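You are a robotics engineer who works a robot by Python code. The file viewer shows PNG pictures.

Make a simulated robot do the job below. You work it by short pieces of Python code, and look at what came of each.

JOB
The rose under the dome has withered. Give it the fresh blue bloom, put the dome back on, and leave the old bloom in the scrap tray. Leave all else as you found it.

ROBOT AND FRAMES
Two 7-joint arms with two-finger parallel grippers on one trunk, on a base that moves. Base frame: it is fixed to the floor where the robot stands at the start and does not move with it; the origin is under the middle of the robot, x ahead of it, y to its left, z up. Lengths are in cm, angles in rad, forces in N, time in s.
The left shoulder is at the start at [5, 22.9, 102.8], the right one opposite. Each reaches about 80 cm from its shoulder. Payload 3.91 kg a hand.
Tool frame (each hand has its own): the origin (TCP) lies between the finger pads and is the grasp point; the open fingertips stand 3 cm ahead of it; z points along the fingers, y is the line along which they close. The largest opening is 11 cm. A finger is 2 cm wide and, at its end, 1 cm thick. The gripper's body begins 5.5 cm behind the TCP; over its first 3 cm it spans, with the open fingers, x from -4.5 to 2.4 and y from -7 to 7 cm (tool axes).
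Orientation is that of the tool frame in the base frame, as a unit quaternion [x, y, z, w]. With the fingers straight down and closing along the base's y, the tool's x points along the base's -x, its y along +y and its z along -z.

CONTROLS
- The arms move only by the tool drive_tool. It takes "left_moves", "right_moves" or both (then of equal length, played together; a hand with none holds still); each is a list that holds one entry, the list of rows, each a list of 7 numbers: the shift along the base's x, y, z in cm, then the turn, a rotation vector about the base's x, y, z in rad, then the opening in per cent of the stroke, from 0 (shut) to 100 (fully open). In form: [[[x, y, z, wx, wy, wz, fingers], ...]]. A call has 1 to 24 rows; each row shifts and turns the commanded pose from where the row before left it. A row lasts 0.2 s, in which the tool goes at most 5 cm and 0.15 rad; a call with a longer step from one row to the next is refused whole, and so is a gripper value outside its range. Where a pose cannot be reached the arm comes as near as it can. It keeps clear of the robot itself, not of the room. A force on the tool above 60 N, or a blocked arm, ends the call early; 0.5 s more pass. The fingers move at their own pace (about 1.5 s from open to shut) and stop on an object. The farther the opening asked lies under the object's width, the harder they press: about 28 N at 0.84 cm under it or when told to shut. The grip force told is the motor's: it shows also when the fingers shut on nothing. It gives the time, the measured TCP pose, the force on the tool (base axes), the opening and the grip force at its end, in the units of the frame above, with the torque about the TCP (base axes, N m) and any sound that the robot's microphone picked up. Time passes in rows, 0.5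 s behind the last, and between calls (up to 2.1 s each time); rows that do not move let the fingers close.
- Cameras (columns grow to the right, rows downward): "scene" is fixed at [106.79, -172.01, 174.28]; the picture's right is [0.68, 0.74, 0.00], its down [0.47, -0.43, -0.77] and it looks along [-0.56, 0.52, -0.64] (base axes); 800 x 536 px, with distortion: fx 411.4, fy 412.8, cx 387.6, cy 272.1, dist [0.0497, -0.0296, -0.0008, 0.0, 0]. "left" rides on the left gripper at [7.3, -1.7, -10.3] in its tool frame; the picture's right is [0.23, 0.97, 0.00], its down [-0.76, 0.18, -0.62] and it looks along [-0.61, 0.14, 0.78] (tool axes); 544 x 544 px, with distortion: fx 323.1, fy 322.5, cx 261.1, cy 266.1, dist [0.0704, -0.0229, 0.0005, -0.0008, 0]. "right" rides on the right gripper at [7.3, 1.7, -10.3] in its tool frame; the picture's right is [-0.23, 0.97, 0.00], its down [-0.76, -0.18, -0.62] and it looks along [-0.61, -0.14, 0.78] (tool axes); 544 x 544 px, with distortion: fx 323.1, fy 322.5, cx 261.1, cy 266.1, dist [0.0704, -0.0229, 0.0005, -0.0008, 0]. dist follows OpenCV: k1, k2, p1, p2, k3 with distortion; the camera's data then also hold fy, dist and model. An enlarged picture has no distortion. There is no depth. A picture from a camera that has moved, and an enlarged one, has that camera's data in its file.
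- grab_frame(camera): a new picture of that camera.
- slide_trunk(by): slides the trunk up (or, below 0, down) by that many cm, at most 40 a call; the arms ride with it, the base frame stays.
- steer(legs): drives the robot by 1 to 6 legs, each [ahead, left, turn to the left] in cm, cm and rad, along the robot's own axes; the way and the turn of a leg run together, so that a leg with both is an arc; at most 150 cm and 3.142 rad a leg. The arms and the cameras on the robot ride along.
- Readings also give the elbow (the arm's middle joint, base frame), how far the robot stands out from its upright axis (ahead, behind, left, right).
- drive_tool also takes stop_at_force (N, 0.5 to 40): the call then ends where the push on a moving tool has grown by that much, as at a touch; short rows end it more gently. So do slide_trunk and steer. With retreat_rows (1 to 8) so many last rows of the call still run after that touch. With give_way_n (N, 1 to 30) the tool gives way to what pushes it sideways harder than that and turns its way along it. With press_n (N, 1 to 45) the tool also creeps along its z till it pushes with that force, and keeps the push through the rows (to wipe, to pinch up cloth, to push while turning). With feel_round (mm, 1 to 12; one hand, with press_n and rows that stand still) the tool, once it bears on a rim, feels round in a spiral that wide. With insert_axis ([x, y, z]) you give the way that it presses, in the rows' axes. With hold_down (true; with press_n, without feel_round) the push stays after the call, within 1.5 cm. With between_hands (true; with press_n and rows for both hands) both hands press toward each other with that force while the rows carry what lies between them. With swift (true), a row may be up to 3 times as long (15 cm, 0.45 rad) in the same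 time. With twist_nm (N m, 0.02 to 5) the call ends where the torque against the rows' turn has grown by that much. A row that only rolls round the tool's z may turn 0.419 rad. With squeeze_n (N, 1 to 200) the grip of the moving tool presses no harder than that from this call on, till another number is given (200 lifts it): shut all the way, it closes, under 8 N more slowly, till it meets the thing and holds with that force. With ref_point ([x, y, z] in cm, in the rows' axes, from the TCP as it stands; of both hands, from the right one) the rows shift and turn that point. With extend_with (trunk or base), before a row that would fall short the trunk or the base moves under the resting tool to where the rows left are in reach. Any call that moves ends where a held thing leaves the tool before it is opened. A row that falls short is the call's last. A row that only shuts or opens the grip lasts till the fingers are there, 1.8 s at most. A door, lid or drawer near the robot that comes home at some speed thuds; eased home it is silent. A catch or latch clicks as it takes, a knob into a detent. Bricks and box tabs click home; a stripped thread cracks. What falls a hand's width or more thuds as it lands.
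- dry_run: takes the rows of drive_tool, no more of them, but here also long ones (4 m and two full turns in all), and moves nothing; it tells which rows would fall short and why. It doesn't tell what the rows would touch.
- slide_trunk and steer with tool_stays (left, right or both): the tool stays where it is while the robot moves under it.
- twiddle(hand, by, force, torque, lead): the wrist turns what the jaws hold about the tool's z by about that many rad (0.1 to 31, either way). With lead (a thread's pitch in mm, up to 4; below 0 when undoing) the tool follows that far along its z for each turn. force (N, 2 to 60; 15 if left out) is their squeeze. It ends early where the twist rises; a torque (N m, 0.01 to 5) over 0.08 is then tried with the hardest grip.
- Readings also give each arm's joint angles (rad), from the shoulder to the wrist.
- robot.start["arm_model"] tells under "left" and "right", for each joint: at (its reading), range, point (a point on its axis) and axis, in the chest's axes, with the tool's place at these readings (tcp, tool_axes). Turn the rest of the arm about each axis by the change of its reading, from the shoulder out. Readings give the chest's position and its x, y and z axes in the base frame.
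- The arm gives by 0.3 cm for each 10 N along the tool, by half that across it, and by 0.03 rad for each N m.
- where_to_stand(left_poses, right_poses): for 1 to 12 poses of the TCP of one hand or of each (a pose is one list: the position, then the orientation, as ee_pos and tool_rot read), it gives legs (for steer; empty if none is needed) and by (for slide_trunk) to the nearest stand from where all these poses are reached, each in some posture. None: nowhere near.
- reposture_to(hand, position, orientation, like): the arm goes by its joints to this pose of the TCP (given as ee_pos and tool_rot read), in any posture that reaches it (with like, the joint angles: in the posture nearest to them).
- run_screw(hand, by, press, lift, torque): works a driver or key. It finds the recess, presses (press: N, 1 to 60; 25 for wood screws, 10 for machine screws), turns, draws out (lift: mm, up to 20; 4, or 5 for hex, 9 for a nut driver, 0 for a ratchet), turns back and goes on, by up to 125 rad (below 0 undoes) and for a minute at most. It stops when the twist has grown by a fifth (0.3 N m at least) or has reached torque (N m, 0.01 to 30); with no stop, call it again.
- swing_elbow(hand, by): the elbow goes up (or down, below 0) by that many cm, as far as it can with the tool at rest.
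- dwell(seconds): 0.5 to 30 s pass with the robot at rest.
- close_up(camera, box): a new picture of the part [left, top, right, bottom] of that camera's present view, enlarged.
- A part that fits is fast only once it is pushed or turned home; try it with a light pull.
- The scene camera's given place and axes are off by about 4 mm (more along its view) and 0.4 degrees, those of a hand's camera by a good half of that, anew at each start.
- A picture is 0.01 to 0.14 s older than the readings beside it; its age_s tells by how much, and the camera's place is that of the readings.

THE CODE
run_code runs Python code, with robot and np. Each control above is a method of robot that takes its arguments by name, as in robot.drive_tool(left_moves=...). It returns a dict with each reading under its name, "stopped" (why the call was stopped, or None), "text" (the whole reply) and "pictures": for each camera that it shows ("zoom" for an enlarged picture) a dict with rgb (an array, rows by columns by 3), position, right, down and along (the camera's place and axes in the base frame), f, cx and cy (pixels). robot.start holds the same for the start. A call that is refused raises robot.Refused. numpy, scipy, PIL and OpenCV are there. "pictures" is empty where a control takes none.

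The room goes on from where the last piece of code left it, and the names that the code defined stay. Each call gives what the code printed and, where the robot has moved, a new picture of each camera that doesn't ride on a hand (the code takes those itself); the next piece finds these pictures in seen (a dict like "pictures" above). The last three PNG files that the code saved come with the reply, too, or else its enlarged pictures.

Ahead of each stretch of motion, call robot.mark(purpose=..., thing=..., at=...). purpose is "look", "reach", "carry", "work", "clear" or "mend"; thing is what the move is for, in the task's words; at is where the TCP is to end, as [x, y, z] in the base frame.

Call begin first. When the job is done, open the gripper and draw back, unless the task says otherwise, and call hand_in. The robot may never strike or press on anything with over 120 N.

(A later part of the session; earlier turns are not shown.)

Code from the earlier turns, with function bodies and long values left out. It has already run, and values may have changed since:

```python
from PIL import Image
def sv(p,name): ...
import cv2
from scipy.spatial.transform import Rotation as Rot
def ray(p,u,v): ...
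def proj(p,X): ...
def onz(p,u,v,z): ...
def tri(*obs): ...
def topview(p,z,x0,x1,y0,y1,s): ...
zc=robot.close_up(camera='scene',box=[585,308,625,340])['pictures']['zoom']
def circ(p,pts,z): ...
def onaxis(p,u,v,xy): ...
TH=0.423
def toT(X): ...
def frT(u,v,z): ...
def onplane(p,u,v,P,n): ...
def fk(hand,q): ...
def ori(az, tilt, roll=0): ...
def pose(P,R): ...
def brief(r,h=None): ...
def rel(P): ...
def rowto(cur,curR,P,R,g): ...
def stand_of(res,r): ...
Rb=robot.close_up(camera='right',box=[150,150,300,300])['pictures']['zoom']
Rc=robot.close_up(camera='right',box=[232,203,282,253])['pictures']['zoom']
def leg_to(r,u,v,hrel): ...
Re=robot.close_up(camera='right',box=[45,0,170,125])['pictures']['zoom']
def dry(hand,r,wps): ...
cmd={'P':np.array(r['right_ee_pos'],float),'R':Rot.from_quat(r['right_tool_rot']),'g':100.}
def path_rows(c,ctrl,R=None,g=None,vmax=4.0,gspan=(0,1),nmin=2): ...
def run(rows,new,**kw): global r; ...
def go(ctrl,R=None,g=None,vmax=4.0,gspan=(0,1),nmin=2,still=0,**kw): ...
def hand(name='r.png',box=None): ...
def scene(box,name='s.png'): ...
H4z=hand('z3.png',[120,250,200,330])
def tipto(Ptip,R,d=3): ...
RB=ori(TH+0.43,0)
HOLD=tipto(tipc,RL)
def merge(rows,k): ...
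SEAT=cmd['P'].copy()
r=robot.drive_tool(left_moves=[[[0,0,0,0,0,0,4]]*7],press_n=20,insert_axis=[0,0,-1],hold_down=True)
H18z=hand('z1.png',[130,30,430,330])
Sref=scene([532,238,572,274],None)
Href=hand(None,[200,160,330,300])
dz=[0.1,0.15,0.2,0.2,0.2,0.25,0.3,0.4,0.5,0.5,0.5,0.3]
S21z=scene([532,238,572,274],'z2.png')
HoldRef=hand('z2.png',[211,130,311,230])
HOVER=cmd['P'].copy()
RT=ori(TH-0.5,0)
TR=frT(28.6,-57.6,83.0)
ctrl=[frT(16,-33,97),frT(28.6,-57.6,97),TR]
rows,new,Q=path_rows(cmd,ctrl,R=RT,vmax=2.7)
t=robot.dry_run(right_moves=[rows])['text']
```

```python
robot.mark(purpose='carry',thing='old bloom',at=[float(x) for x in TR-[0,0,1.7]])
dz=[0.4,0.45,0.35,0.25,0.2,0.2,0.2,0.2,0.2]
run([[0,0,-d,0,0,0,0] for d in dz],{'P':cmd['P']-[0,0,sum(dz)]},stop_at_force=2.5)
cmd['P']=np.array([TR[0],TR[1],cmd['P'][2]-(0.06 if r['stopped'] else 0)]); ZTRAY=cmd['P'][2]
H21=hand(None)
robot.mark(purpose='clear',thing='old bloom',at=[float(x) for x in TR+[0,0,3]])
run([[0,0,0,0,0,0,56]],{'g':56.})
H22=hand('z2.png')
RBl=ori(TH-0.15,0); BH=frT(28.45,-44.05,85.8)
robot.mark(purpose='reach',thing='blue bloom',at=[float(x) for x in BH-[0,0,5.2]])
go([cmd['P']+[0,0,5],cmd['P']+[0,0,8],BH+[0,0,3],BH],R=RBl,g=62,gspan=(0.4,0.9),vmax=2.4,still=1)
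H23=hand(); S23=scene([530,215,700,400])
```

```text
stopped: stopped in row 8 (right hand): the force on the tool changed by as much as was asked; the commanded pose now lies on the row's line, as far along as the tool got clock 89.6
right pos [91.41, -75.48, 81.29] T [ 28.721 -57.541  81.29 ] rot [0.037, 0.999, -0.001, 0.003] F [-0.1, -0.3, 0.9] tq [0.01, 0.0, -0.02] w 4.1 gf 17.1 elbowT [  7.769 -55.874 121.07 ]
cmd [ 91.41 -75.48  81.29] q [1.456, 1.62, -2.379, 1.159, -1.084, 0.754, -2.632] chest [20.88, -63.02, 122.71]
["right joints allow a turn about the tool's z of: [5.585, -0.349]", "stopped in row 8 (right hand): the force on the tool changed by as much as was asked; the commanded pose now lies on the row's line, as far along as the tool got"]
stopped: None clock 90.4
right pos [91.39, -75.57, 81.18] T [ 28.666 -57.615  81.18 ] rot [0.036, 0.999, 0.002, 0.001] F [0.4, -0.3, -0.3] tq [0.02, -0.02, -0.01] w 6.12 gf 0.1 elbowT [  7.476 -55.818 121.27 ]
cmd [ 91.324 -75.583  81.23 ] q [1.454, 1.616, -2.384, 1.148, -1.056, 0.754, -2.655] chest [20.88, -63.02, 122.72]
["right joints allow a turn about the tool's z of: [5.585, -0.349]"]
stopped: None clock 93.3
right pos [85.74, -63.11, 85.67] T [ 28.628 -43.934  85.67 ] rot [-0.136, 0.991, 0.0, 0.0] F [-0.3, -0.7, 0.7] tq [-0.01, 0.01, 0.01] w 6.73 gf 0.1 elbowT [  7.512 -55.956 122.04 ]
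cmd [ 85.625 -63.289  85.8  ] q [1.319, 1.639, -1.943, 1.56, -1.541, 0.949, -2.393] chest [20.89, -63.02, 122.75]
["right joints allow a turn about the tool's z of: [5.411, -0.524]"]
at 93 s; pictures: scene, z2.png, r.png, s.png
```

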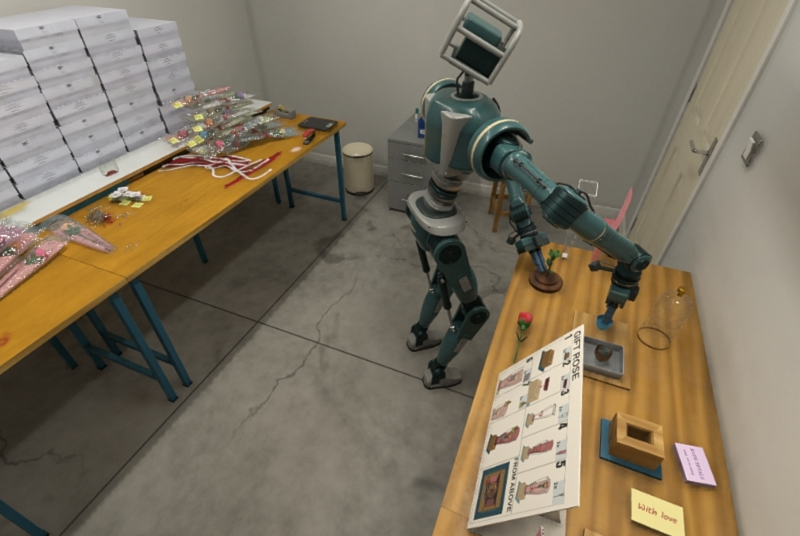

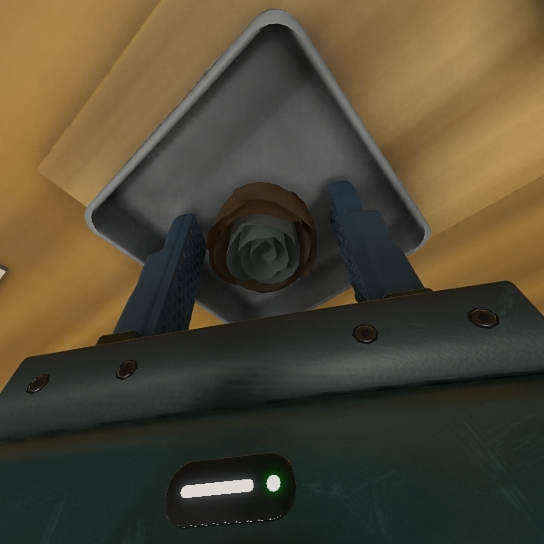

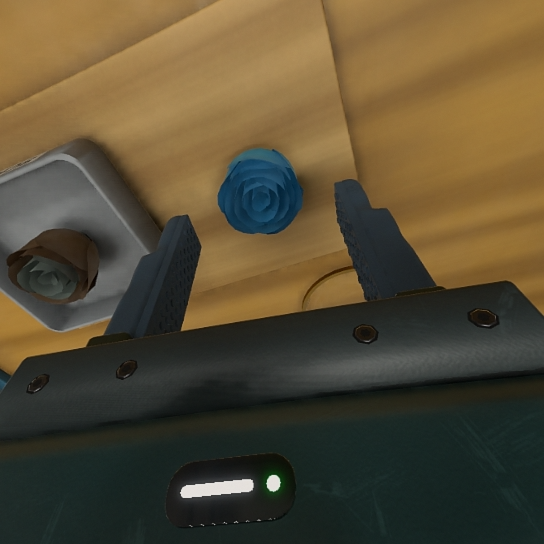

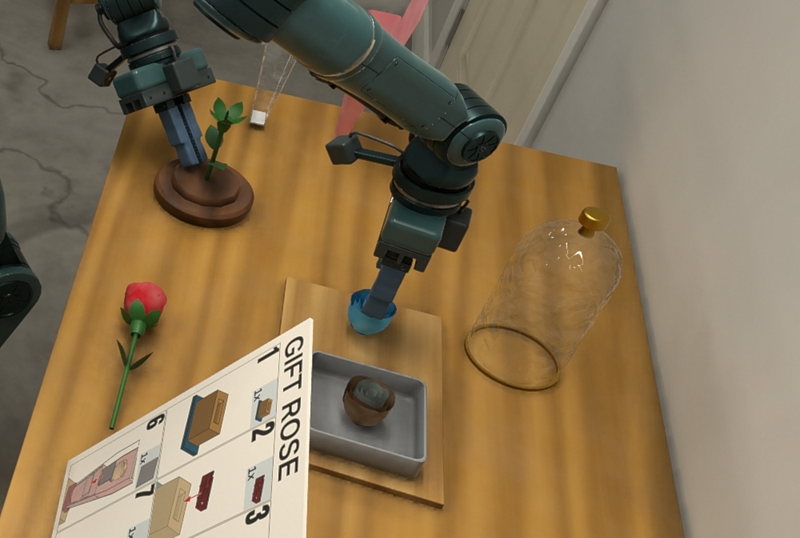

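```python
H23z=hand('z1.png',[200,130,320,250]); S23z=scene([585,285,635,340],'z2.png')
P=np.array(r['right_ee_pos']); print(P,H23z['position'],RBl.inv().apply(H23z['position']-cmd['P']))
def incam(p):
    # the picture's camera data in the tool frame, from the given mount
    q=dict(p); al=np.array([-0.6089,-0.1422,0.7804]); ri=np.array([-0.2275,0.9738,0]); q['position']=np.array([7.3,1.7,-10.3]); q['along']=al; q['right']=ri; q['down']=np.cross(al,ri); return q
print(incam(H23z)['down'], RBl.inv().apply(H23z['along']),RBl.inv().apply(H23z['right']))
print('peg root in tool frame',[onz(incam(HoldRef),269,246,zz) for zz in (7.6,7.8,8.0)])
print('stem foot seated',onz(incam(H18z),237,199,13.0),'old top seated',onz(incam(H18z),240,404,-0.3))
```

```text
[ 85.74 -63.11  85.67] [ 78.2  -63.5   96.03] [  7.207   1.799 -10.23 ]
[-0.76  -0.178 -0.625] [-0.607 -0.143  0.782] [-0.229  0.973  0.   ]
peg root in tool frame [array([-0.127, -0.071,  7.6  ]), array([-0.21 , -0.091,  7.8  ]), array([-0.293, -0.111,  8.   ])]
stem foot seated [-0.033 -0.055 13.   ] old top seated [ 0.034  0.044 -0.3  ]
at 93 s; pictures: z1.png, z2.png
```

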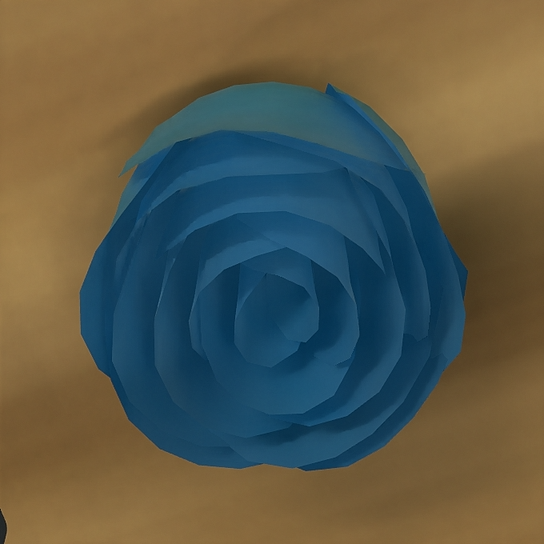

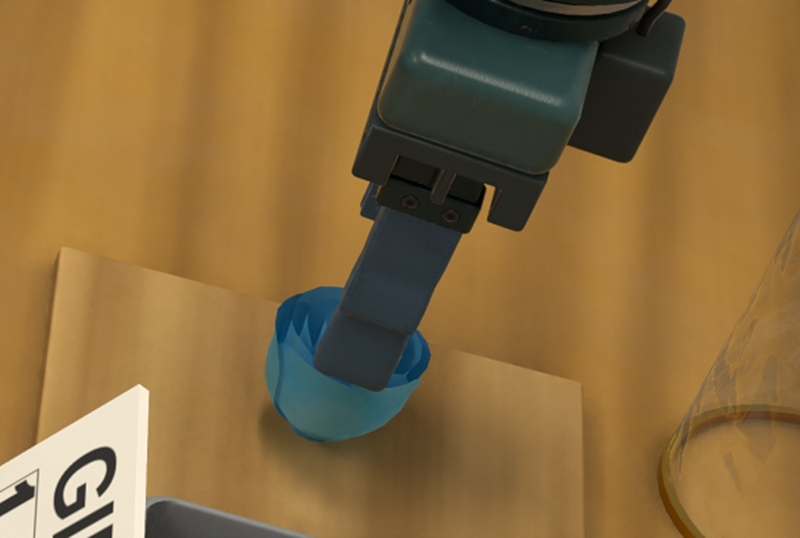

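```python
X,e=tri((H23z,277,317),(Rc,261,314),(Re,234,210),(H4z,278,345)); print(X,e,RBl.inv().apply(X-P))
print([onz(incam(H23z),277,317,zz) for zz in (4.6,4.8,5.0)])
# scene: shift the camera so that the near fingertip's outer edge fits, then look at the bloom
tip=P+RBl.apply([0,-(3.38+1.0),3]); o,d=ray(S23z,349,381); off=(tip-o)-((tip-o)@d)*d; print('off',off)
zc2=dict(zc); zc2['position']=zc['position']+off
for n,uv in [('top',(412,190)),('rim centre',(402,198)),('bottom',(352,335))]:
    Q=onplane(zc2,*uv,P,RBl.apply([0,1,0])); print(n,RBl.inv().apply(Q-P))
```

```text
[ 85.504 -63.082  81.624] [0.12, 0.22, 0.01, 0.29] [0.22  0.091 4.046]
[array([-0.167, -0.042,  4.6  ]), array([-0.267, -0.066,  4.8  ]), array([-0.367, -0.089,  5.   ])]
off [-1.035 -0.422 -0.272]
top [-0.064  0.     4.668]
rim centre [ 0.033 -0.     4.951]
bottom [-0.23   0.     8.799]
at 93 s; pictures: none, as the robot has not moved
```

```python
GB=cmd['P']+RBl.apply([-0.1,-0.04,0]); GB[2]=80.75
robot.mark(purpose='reach',thing='blue bloom',at=[float(x) for x in GB])
go([GB],g=55,vmax=1.5,stop_at_force=4)
H24z=hand('z2.png',[130,30,430,330])
if not r['stopped']:
    run([[0]*7]*3,{'g':0.},squeeze_n=19)
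H25z=hand('z1.png',[130,30,430,330]); S25z=scene([585,285,635,340],'s.png')
```

```text
stopped: None clock 95.8
right pos [85.88, -63.29, 80.82] T [ 28.682 -44.156  80.82 ] rot [-0.135, 0.991, 0.001, 0.001] F [-0.3, 0.5, -0.1] tq [0.0, 0.01, 0.01] w 6.11 gf 0.0 elbowT [  9.731 -54.147 120.66 ]
cmd [ 85.732 -63.3    80.75 ] q [1.216, 1.525, -2.014, 1.443, -1.463, 0.778, -2.423] chest [20.89, -63.02, 122.75]
["right joints allow a turn about the tool's z of: [5.411, -0.524]"]
stopped: None clock 97.2
right pos [85.9, -63.26, 80.77] T [ 28.713 -44.137  80.77 ] rot [-0.135, 0.991, -0.001, 0.002] F [0.2, -0.1, 0.7] tq [-0.01, -0.02, 0.01] w 4.19 gf 16.1 elbowT [  9.682 -53.621 120.72 ]
cmd [ 85.732 -63.3    80.75 ] q [1.215, 1.524, -2.012, 1.442, -1.466, 0.778, -2.419] chest [20.88, -63.02, 122.75]
["right joints allow a turn about the tool's z of: [5.411, -0.524]"]
at 97 s; pictures: scene, z2.png, z1.png, s.png
```

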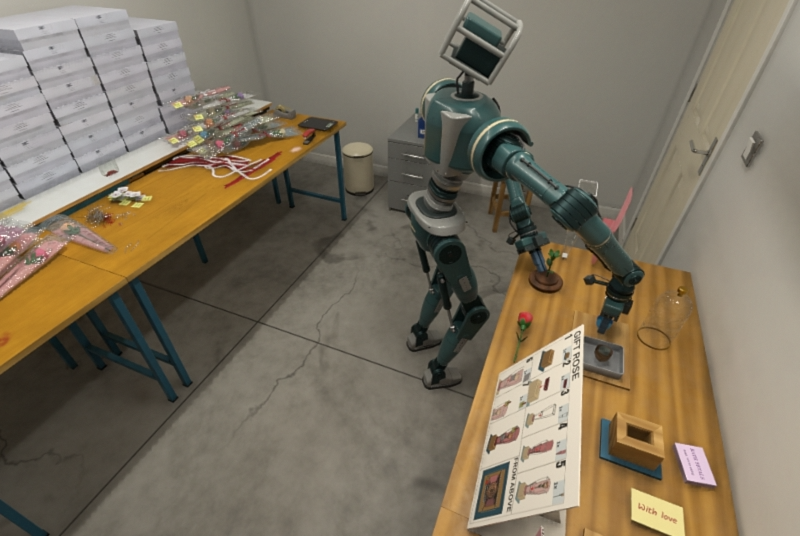

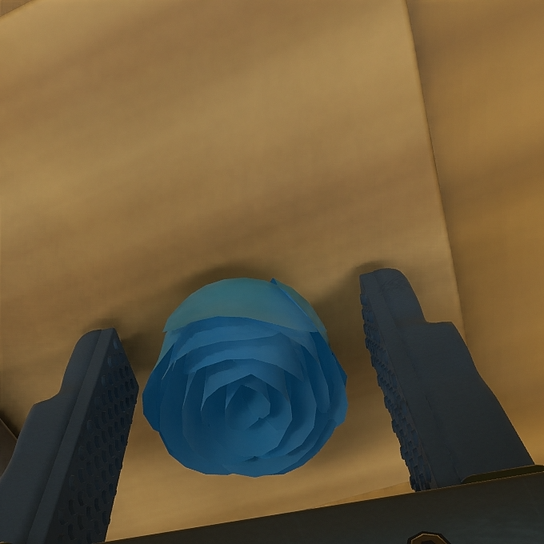

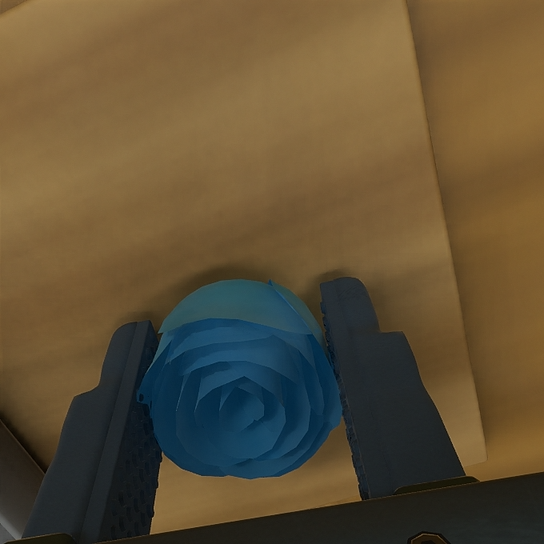

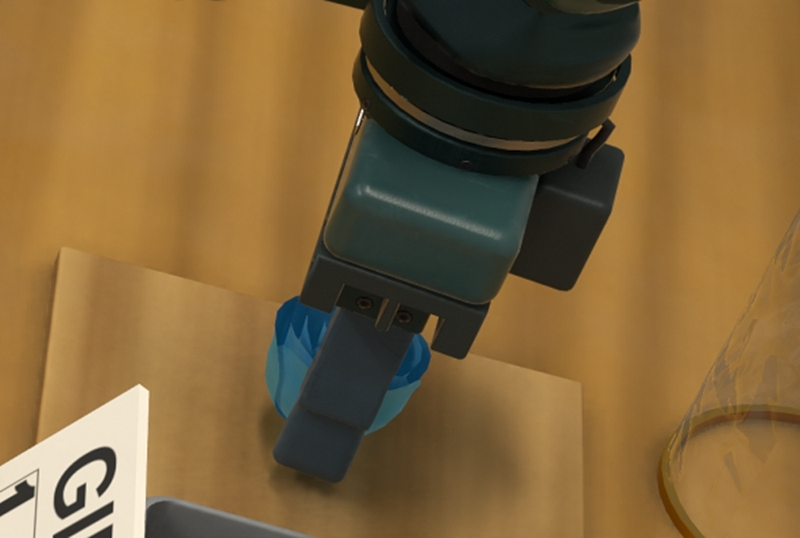

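```python
robot.mark(purpose='carry',thing='blue bloom',at=[float(x) for x in SEAT])
ctrl=[cmd['P']+[0,0,12],frT(19,-36,98),frT(11,-28,97),HOVER]
rows,new,Q=path_rows(cmd,ctrl,R=RB,vmax=2.4); t=robot.dry_run(right_moves=[rows])['text']; print(t,len(rows))
if t.startswith('every'): run(rows+[[0]*7]*min(2,24-len(rows)),new); brief(r,'left')
H26z=hand('z1.png',[130,30,430,330]); H26p=hand('z2.png',[211,130,311,230]); S26z=scene([532,232,578,274],'s.png')
```

```text
every row is in reach 21
stopped: None clock 101.8
right pos [62.23, -55.06, 95.17] T [ 10.495 -26.943  95.17 ] rot [-0.413, 0.911, 0.001, 0.002] F [0.1, -0.2, 0.2] tq [0.0, 0.01, -0.01] w 4.19 gf 16.2 elbowT [  7.677 -55.81  122.42 ]
cmd [ 61.984 -55.233  95.18 ] q [1.323, 1.634, -1.716, 2.447, -1.871, 1.309, -2.028] chest [20.89, -63.02, 122.66]
["right joints allow a turn about the tool's z of: [4.887, -0.873]"]
stopped: None clock 101.8
left pos [57.58, -54.17, 81.73] T [  6.62  -24.223  81.73 ] rot [0.119, 0.909, -0.054, 0.396] F [0.3, -0.2, 19.6] tq [-0.1, -0.3, 0.04] w 0.42 gf 0.0 elbowT [-16.948  10.196 104.29 ]
at 102 s; pictures: scene, z1.png, z2.png, s.png
```

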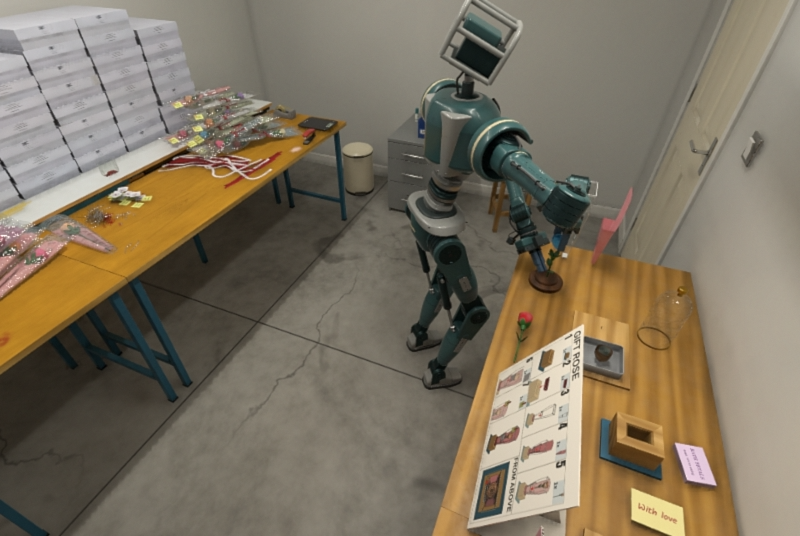

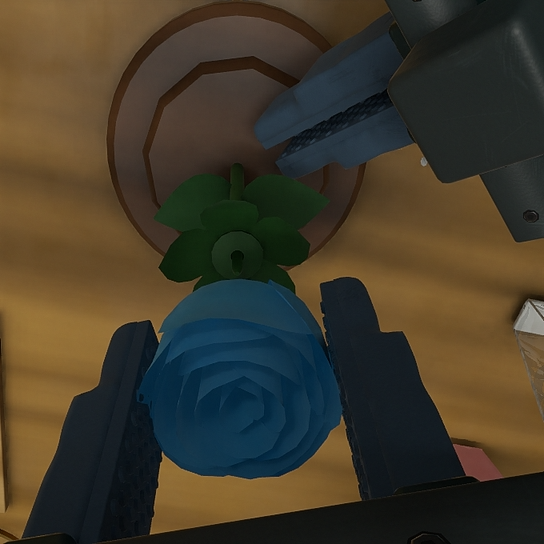

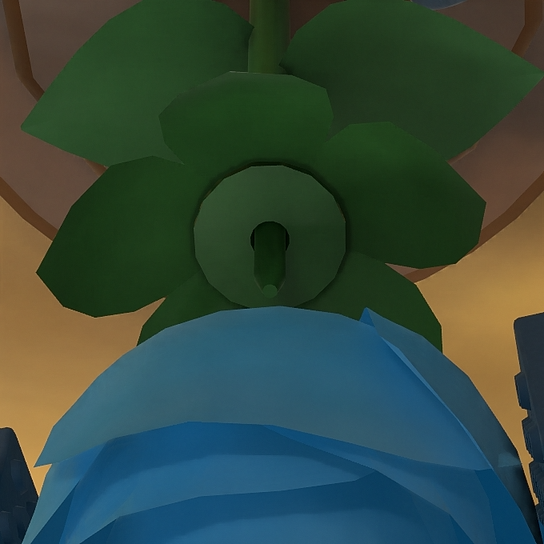

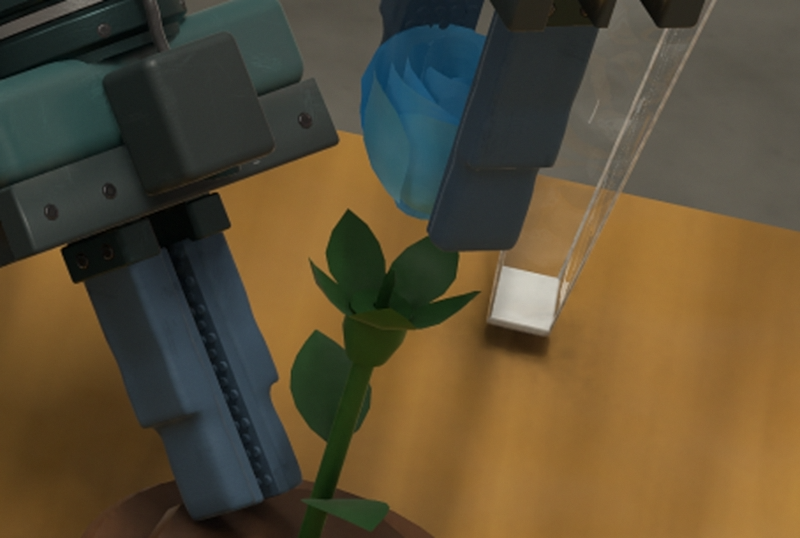

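```python
print(onz(incam(H26p),270,238,7.75))
robot.mark(purpose='work',thing='blue bloom',at=[float(x) for x in SEAT])
dz=[0.3,0.5,0.5,0.4,0.3,0.25,0.25,0.25,0.2,0.2,0.2,0.15,0.1]
run([[0,0,-d,0,0,0,0] for d in dz],{'P':cmd['P']-[0,0,sum(dz)]},stop_at_force=4)
cmd['P'][:2]=HOVER[:2]
H27z=hand('z1.png',[130,30,430,330]); S27z=scene([532,232,578,274],'s.png')
```

```text
[-0.104 -0.055  7.75 ]
stopped: stopped in row 8 (right hand): the force on the tool changed by as much as was asked; the commanded pose now lies on the row's line, as far along as the tool got clock 103.9
right pos [62.12, -55.14, 92.92] T [ 10.362 -26.971  92.92 ] rot [-0.413, 0.911, 0.0, 0.001] F [0.8, -0.5, -0.6] tq [-0.04, 0.01, -0.02] w 4.16 gf 15.9 elbowT [  8.308 -54.943 121.96 ]
cmd [ 62.12 -55.14  92.92] q [1.269, 1.602, -1.752, 2.419, -1.943, 1.251, -2.004] chest [20.96, -63.08, 122.59]
["right joints allow a turn about the tool's z of: [4.887, -0.873]", "stopped in row 8 (right hand): the force on the tool changed by as much as was asked; the commanded pose now lies on the row's line, as far along as the tool got"]
at 104 s; pictures: scene, z1.png, s.png
```

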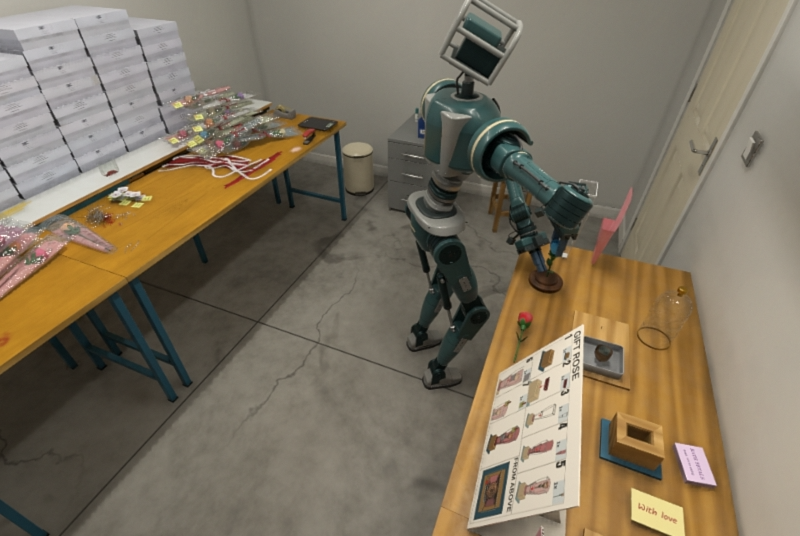

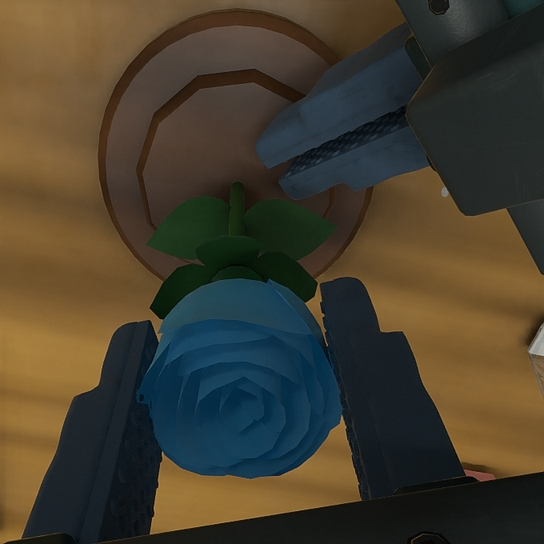

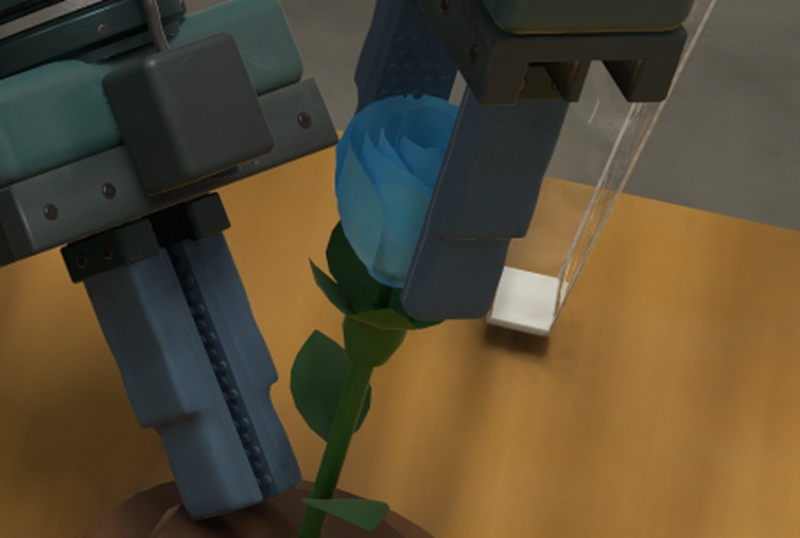

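```python
robot.mark(purpose='work',thing='blue bloom',at=[float(x) for x in SEAT])
run([[0]*7]*10,{},press_n=16,feel_round=3)
cmd['P']=np.array(r['right_ee_pos'])-[0.17,0.11,0.08]
H28z=hand('z1.png',[130,30,430,330]); S28z=scene([532,232,578,274],'s.png'); brief(r,'left')
```

```text
stopped: stopped in row 10 (right hand): it sank and bears again, or is held from two sides; the commanded pose is now the measured one clock 108.6
right pos [62.02, -55.21, 92.69] T [ 10.242 -26.993  92.69 ] rot [-0.415, 0.91, -0.012, 0.007] F [0.3, 0.7, 1.4] tq [0.01, 0.0, -0.01] w 4.18 gf 16.5 elbowT [  8.935 -54.842 121.91 ]
cmd [ 62.02 -55.21  92.69] q [1.248, 1.58, -1.744, 2.417, -1.967, 1.272, -1.981] chest [20.95, -63.07, 122.58]
["right joints allow a turn about the tool's z of: [4.887, -0.873]", 'the right tool went since the first touch: [-0.06, -0.02, -0.27]', 'stopped in row 10 (right hand): it sank and bears again, or is held from two sides; the commanded pose is now the measured one']
stopped: stopped in row 10 (right hand): it sank and bears again, or is held from two sides; the commanded pose is now the measured one clock 108.6
left pos [57.57, -54.17, 81.73] T [  6.611 -24.218  81.73 ] rot [0.119, 0.909, -0.054, 0.396] F [0.9, -0.3, 19.2] tq [-0.1, -0.28, 0.02] w 0.42 gf 0.1 elbowT [-16.948  10.196 104.29 ]
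at 109 s; pictures: scene, z1.png, s.png
```

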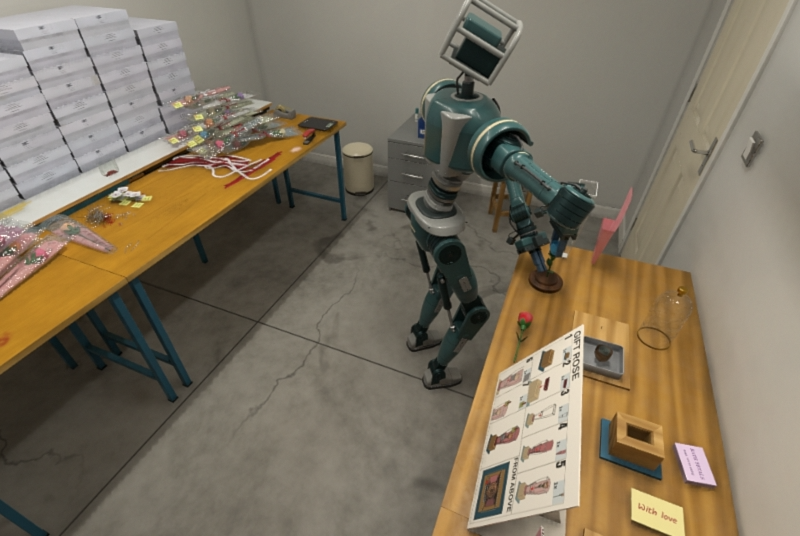

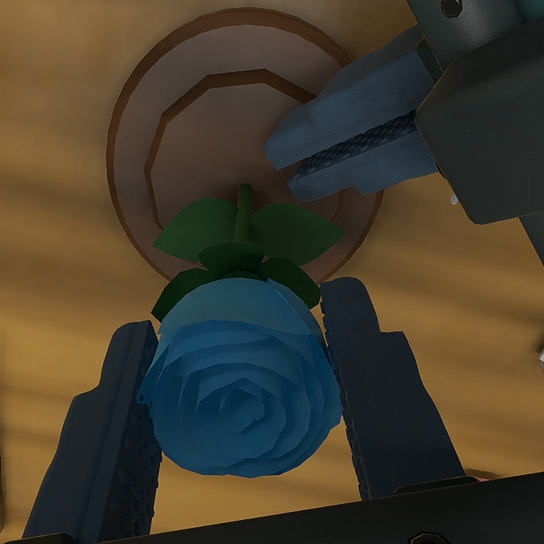

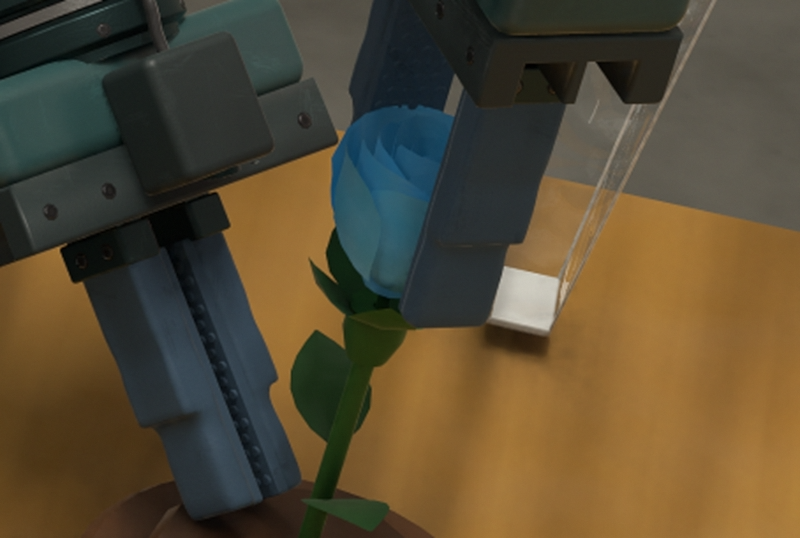

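```python
from PIL import ImageEnhance
def bright(p,name,g=0.6): Image.fromarray((255*(p['rgb']/255.)**g).astype(np.uint8)).save(name)
S29=scene([540,246,566,266],None); bright(S29,'z1.png')
H29=hand(None,[211,140,311,240]); bright(H29,'z2.png')
S29w=scene([500,170,610,290],None); bright(S29w,'z3.png')
Pm=np.array(r['right_ee_pos']); Rm=Rot.from_quat(r['right_tool_rot'])
print((RB.inv()*Rm).as_rotvec())
print([onz(incam(H26p),270,291,zz) for zz in (6.2,6.4,6.6)])
for p,uv,zz in [(H18z,(237,199),13.0),(H27z,(237,188),14.18),(H28z,(246,190),13.95)]: print(onz(incam(p),*uv,zz))
```

```text
[ 0.028 -0.003 -0.003]
[array([-0.005, -0.03 ,  6.2  ]), array([-0.094, -0.051,  6.4  ]), array([-0.182, -0.072,  6.6  ])]
[-0.033 -0.055 13.   ]
[ 0.016 -0.046 14.18 ]
[-0.072  0.301 13.95 ]
at 109 s; pictures: z1.png, z2.png, z3.png
```

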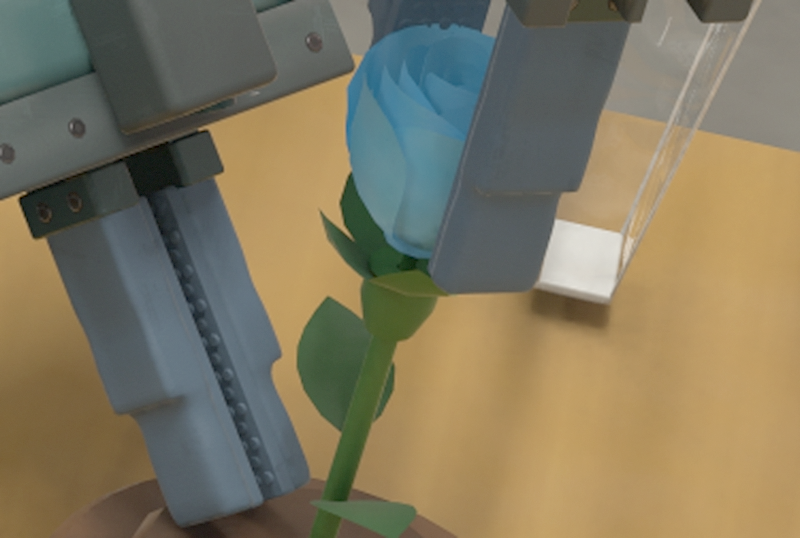

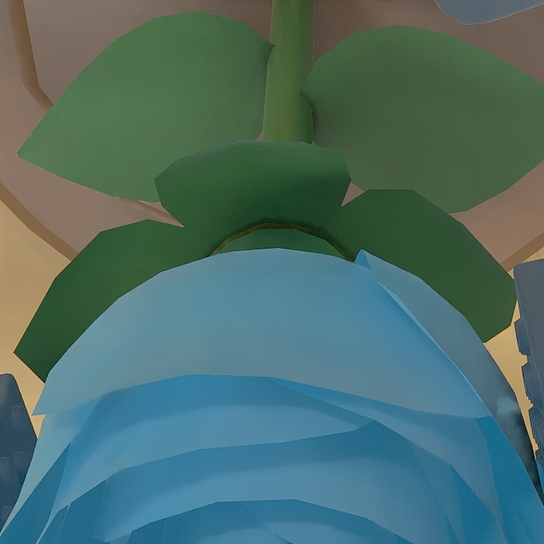

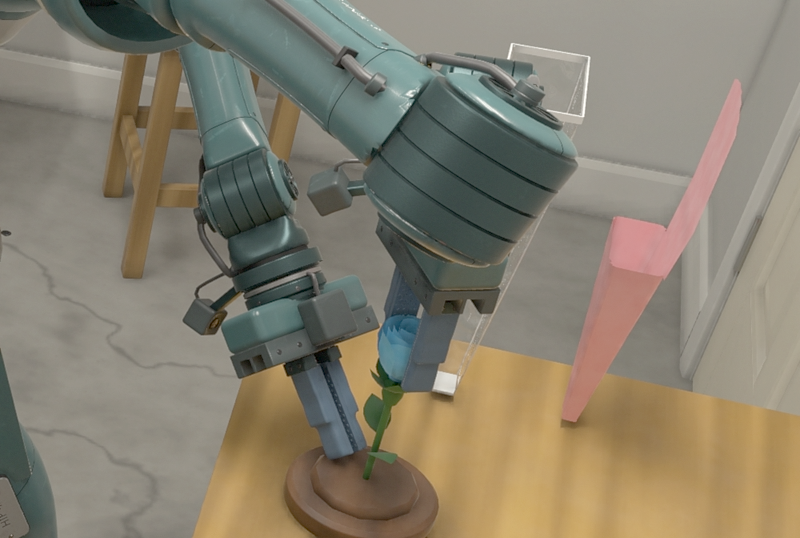

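```python
robot.mark(purpose='work',thing='blue bloom',at=[float(x) for x in SEAT])
rv=(RB*Rm.inv()).as_rotvec()
rows=[[0.04,0.02,0,*map(float,rv/2),0]]*2+[[0,0,-0.13,0,0,0,0]]*13+[[0]*7]*2
c0=cmd['P']+[0.08,0.04,0]
run(rows,{'P':cmd['P']+[0.08,0.04,-1.69],'R':RB},stop_at_force=27,squeeze_n=27)
cmd['P'][:2]=c0[:2]
H30z=hand('z1.png',[130,30,430,330]); S30z=scene([532,232,578,274],'s.png'); brief(r,'left')
```

```text
stopped: stopped in row 11 (right hand): the force on the tool changed by as much as was asked; the commanded pose now lies on the row's line, as far along as the tool got clock 111.4
right pos [62.28, -55.2, 92.67] T [ 10.483 -27.091  92.67 ] rot [-0.415, 0.91, 0.0, 0.001] F [-0.8, 0.3, 2.0] tq [0.01, 0.07, -0.03] w 4.18 gf 27.2 elbowT [  8.388 -54.913 121.99 ]
cmd [ 62.28 -55.2   92.67] q [1.239, 1.602, -1.733, 2.414, -1.948, 1.244, -2.011] chest [20.95, -63.06, 122.57]
["right joints allow a turn about the tool's z of: [4.887, -0.873]", "stopped in row 11 (right hand): the force on the tool changed by as much as was asked; the commanded pose now lies on the row's line, as far along as the tool got"]
stopped: stopped in row 11 (right hand): the force on the tool changed by as much as was asked; the commanded pose now lies on the row's line, as far along as the tool got clock 111.4
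left pos [57.56, -54.16, 81.73] T [  6.606 -24.205  81.73 ] rot [0.119, 0.909, -0.054, 0.396] F [-1.2, -0.1, 18.9] tq [-0.07, -0.28, 0.03] w 0.42 gf 0.0 elbowT [-16.948  10.196 104.29 ]
at 111 s; pictures: scene, z1.png, s.png
```

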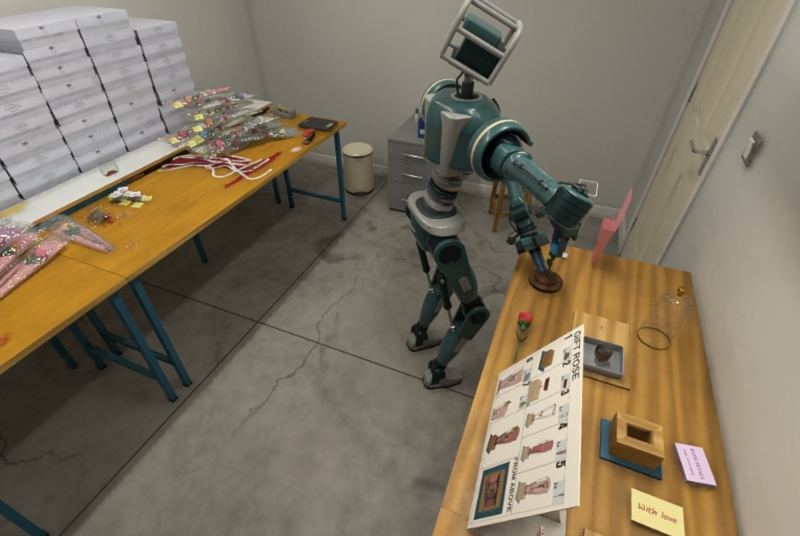

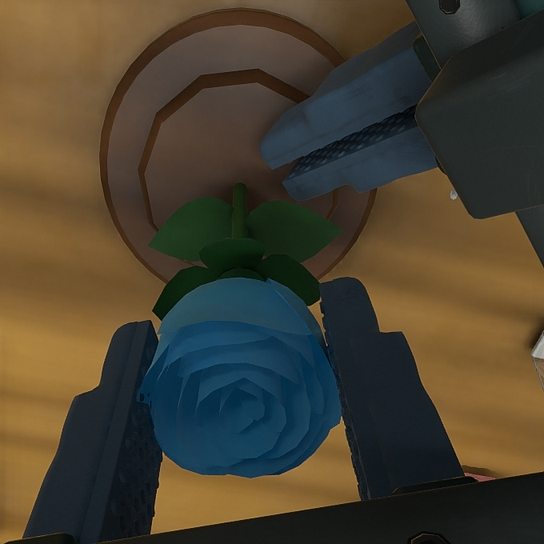

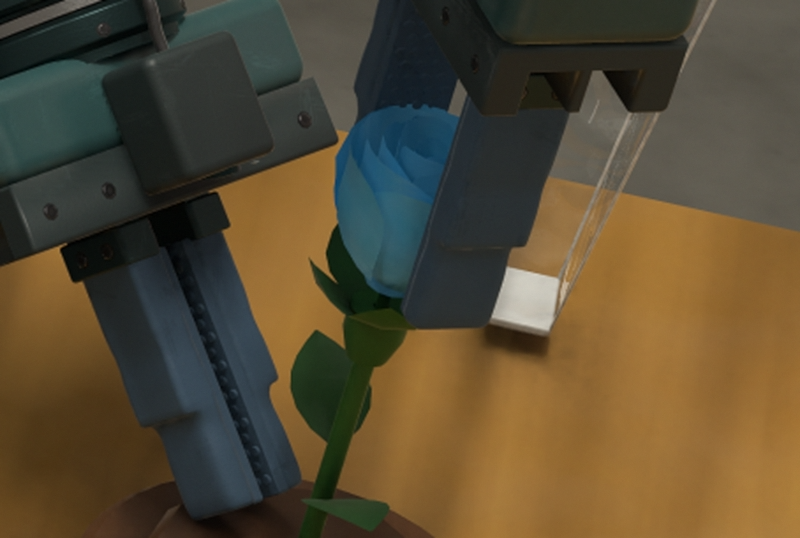

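```python
S31=scene([532,238,572,274],None); H31=hand(None,[200,160,330,300])
def gam(a,g=0.65): return (255*(a/255.)**g).astype(np.uint8)
def withline(p):
    im=gam(p['rgb']).copy(); a=np.array([343,530.]); b=np.array([434,228.]); d=b-a
    cv2.line(im,tuple((a).astype(int)),tuple((a+1.75*d).astype(int)),(255,0,0),1); return im[:,280:680]
Image.fromarray(np.hstack([withline(Sref),withline(S21z),withline(S31)])).save('z1.png')
Image.fromarray(np.hstack([gam(Href['rgb']),gam(H31['rgb'])])).save('z2.png')
root=onz(H26p,270,238,87.42); o,d=ray(S26z,380,303); off=(root-o)-((root-o)@d)*d; print(root,off)
S26c=dict(S26z); S26c['position']=S26z['position']+off
for n,a,b in [('peg tip',(270,291),(391,273)),('-y sepal',(37,271),(385,308)),('+y sepal',(486,207),(348,208)),('+x sepal',(248,130),(309,259))]:
    X,e=tri((H26p,*a),(S26c,*b)); print(n,X,RB.inv().apply(X-root),e)
```

```text
[ 62.295 -55.199  87.42 ] [-0.445 -0.498 -0.448]
peg tip [ 62.359 -55.156  88.451] [-0.074 -0.019 -1.031] [0.05, 0.05]
-y sepal [ 63.317 -57.295  88.954] [ 0.906 -2.148 -1.534] [0.08, 0.08]
+y sepal [ 60.294 -54.062  88.897] [ 0.46   2.256 -1.477] [0.03, 0.03]
+x sepal [ 60.864 -56.477  88.79 ] [ 1.904  0.237 -1.37 ] [0.25, 0.25]
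at 111 s; pictures: z1.png, z2.png
```

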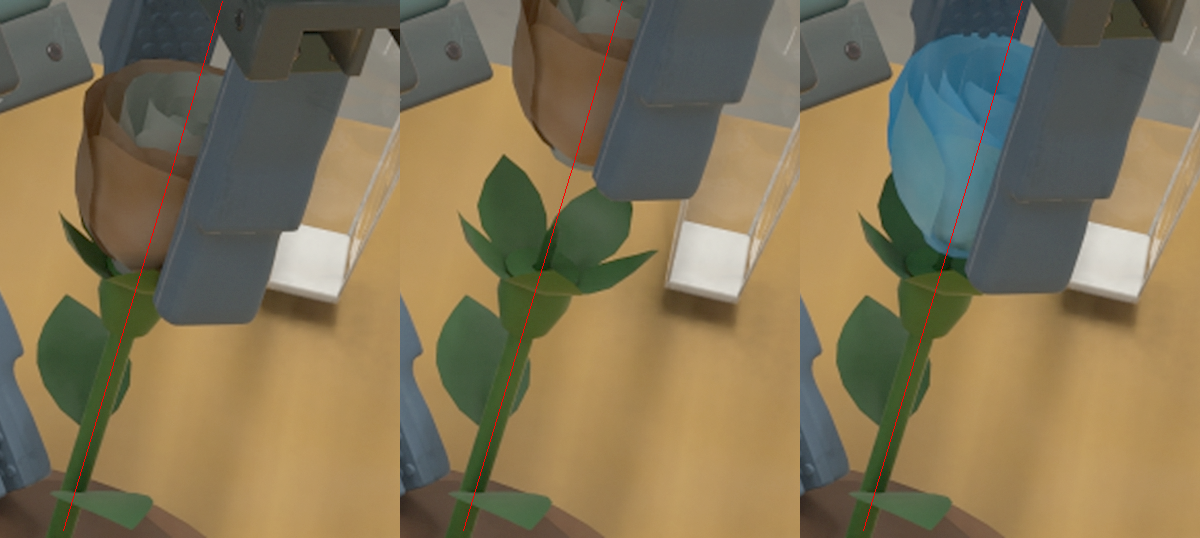

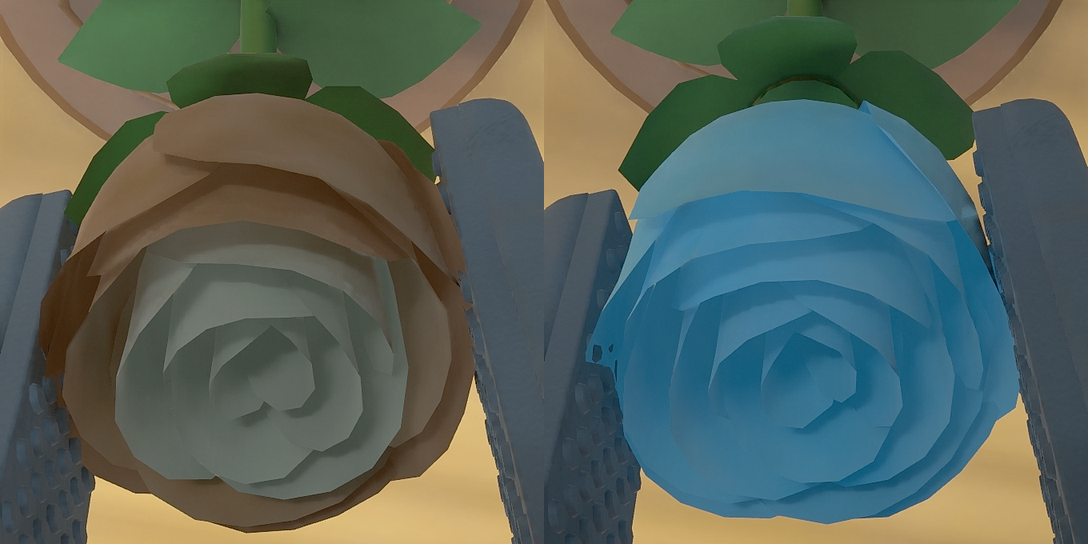

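```python
robot.mark(purpose='work',thing='blue bloom',at=[float(x) for x in SEAT])
run([[0]*7]*10,{},press_n=18,feel_round=4)
H32z=hand('z1.png',[130,30,430,330]); S32=scene([532,238,572,274],None); brief(r,'left')
Image.fromarray(np.hstack([withline(Sref),withline(S31),withline(S32)])).save('z2.png')
```

```text
stopped: None clock 127.9
right pos [62.64, -55.04, 92.6] T [ 10.877 -27.093  92.6  ] rot [-0.392, 0.92, 0.004, -0.004] F [-0.6, 0.9, 6.5] tq [0.11, 0.08, -0.02] w 4.05 gf 25.1 elbowT [  8.204 -55.346 122.36 ]
cmd [ 61.93 -55.28  92.67] q [1.189, 1.606, -1.677, 2.395, -1.927, 1.227, -1.988] chest [20.93, -63.07, 122.59]
["right joints allow a turn about the tool's z of: [4.887, -0.873]", 'the right tool went since the first touch: [0.42, 0.17, -0.02]']
stopped: None clock 127.9
left pos [57.6, -54.06, 81.72] T [  6.684 -24.13   81.72 ] rot [0.119, 0.909, -0.054, 0.396] F [0.7, 1.3, 19.7] tq [-0.05, -0.28, -0.04] w 0.43 gf 0.1 elbowT [-16.948  10.196 104.29 ]
at 128 s; pictures: scene, z1.png, z2.png
```

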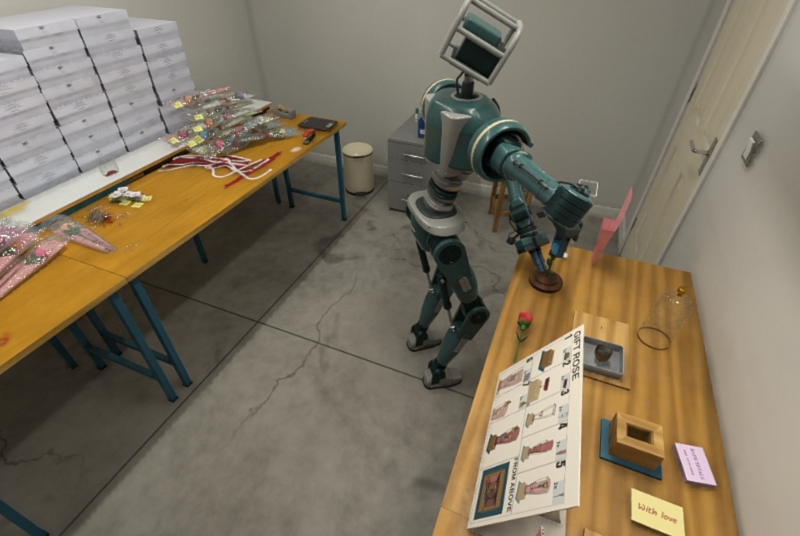

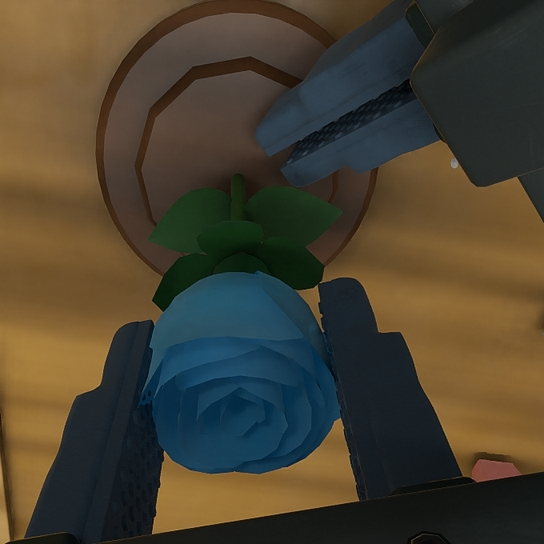

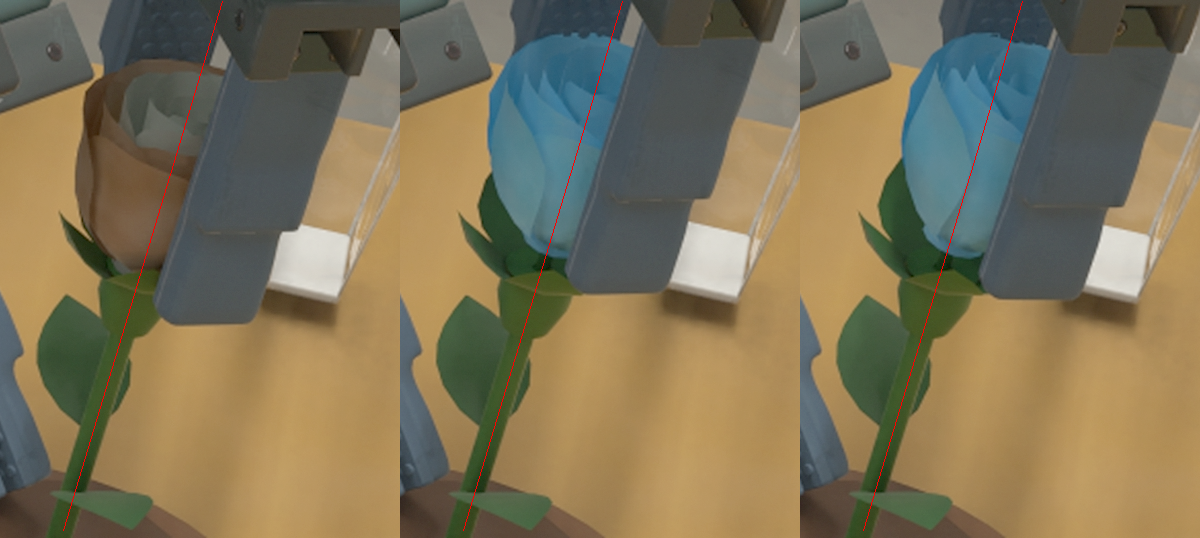

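```python
def crop(p,x0,y0,x1,y1,s=3,g=0.55):
    im=gam(p['rgb'],g)[y0:y1,x0:x1]; im=cv2.resize(im,None,fx=s,fy=s,interpolation=cv2.INTER_CUBIC)
    a=(np.array([343,530.])-[x0,y0])*s; b=(np.array([434+91*.75,228-302*.75])-[x0,y0])*s
    cv2.line(im,tuple(a.astype(int)),tuple(b.astype(int)),(255,0,0),1); return im
top=np.hstack([crop(Sref,360,190,520,320),crop(S21z,390,95,550,225)]); bot=np.hstack([crop(S31,360,190,520,320),crop(S32,360,190,520,320)])
Image.fromarray(np.vstack([top,bot])).save('z1.png')
H33=hand(None,[200,160,330,300]); Image.fromarray(np.hstack([gam(H31['rgb']),gam(H33['rgb'])])).save('z2.png')
L5=robot.grab_frame(camera='left')['pictures']['left']; sv(L5,'l.png'); print(toT(L5['position']),L5['along'])
```

```text
[ -4.075 -17.675  83.28 ] [ 0.989 -0.121 -0.089]
at 128 s; pictures: z1.png, z2.png, l.png
```

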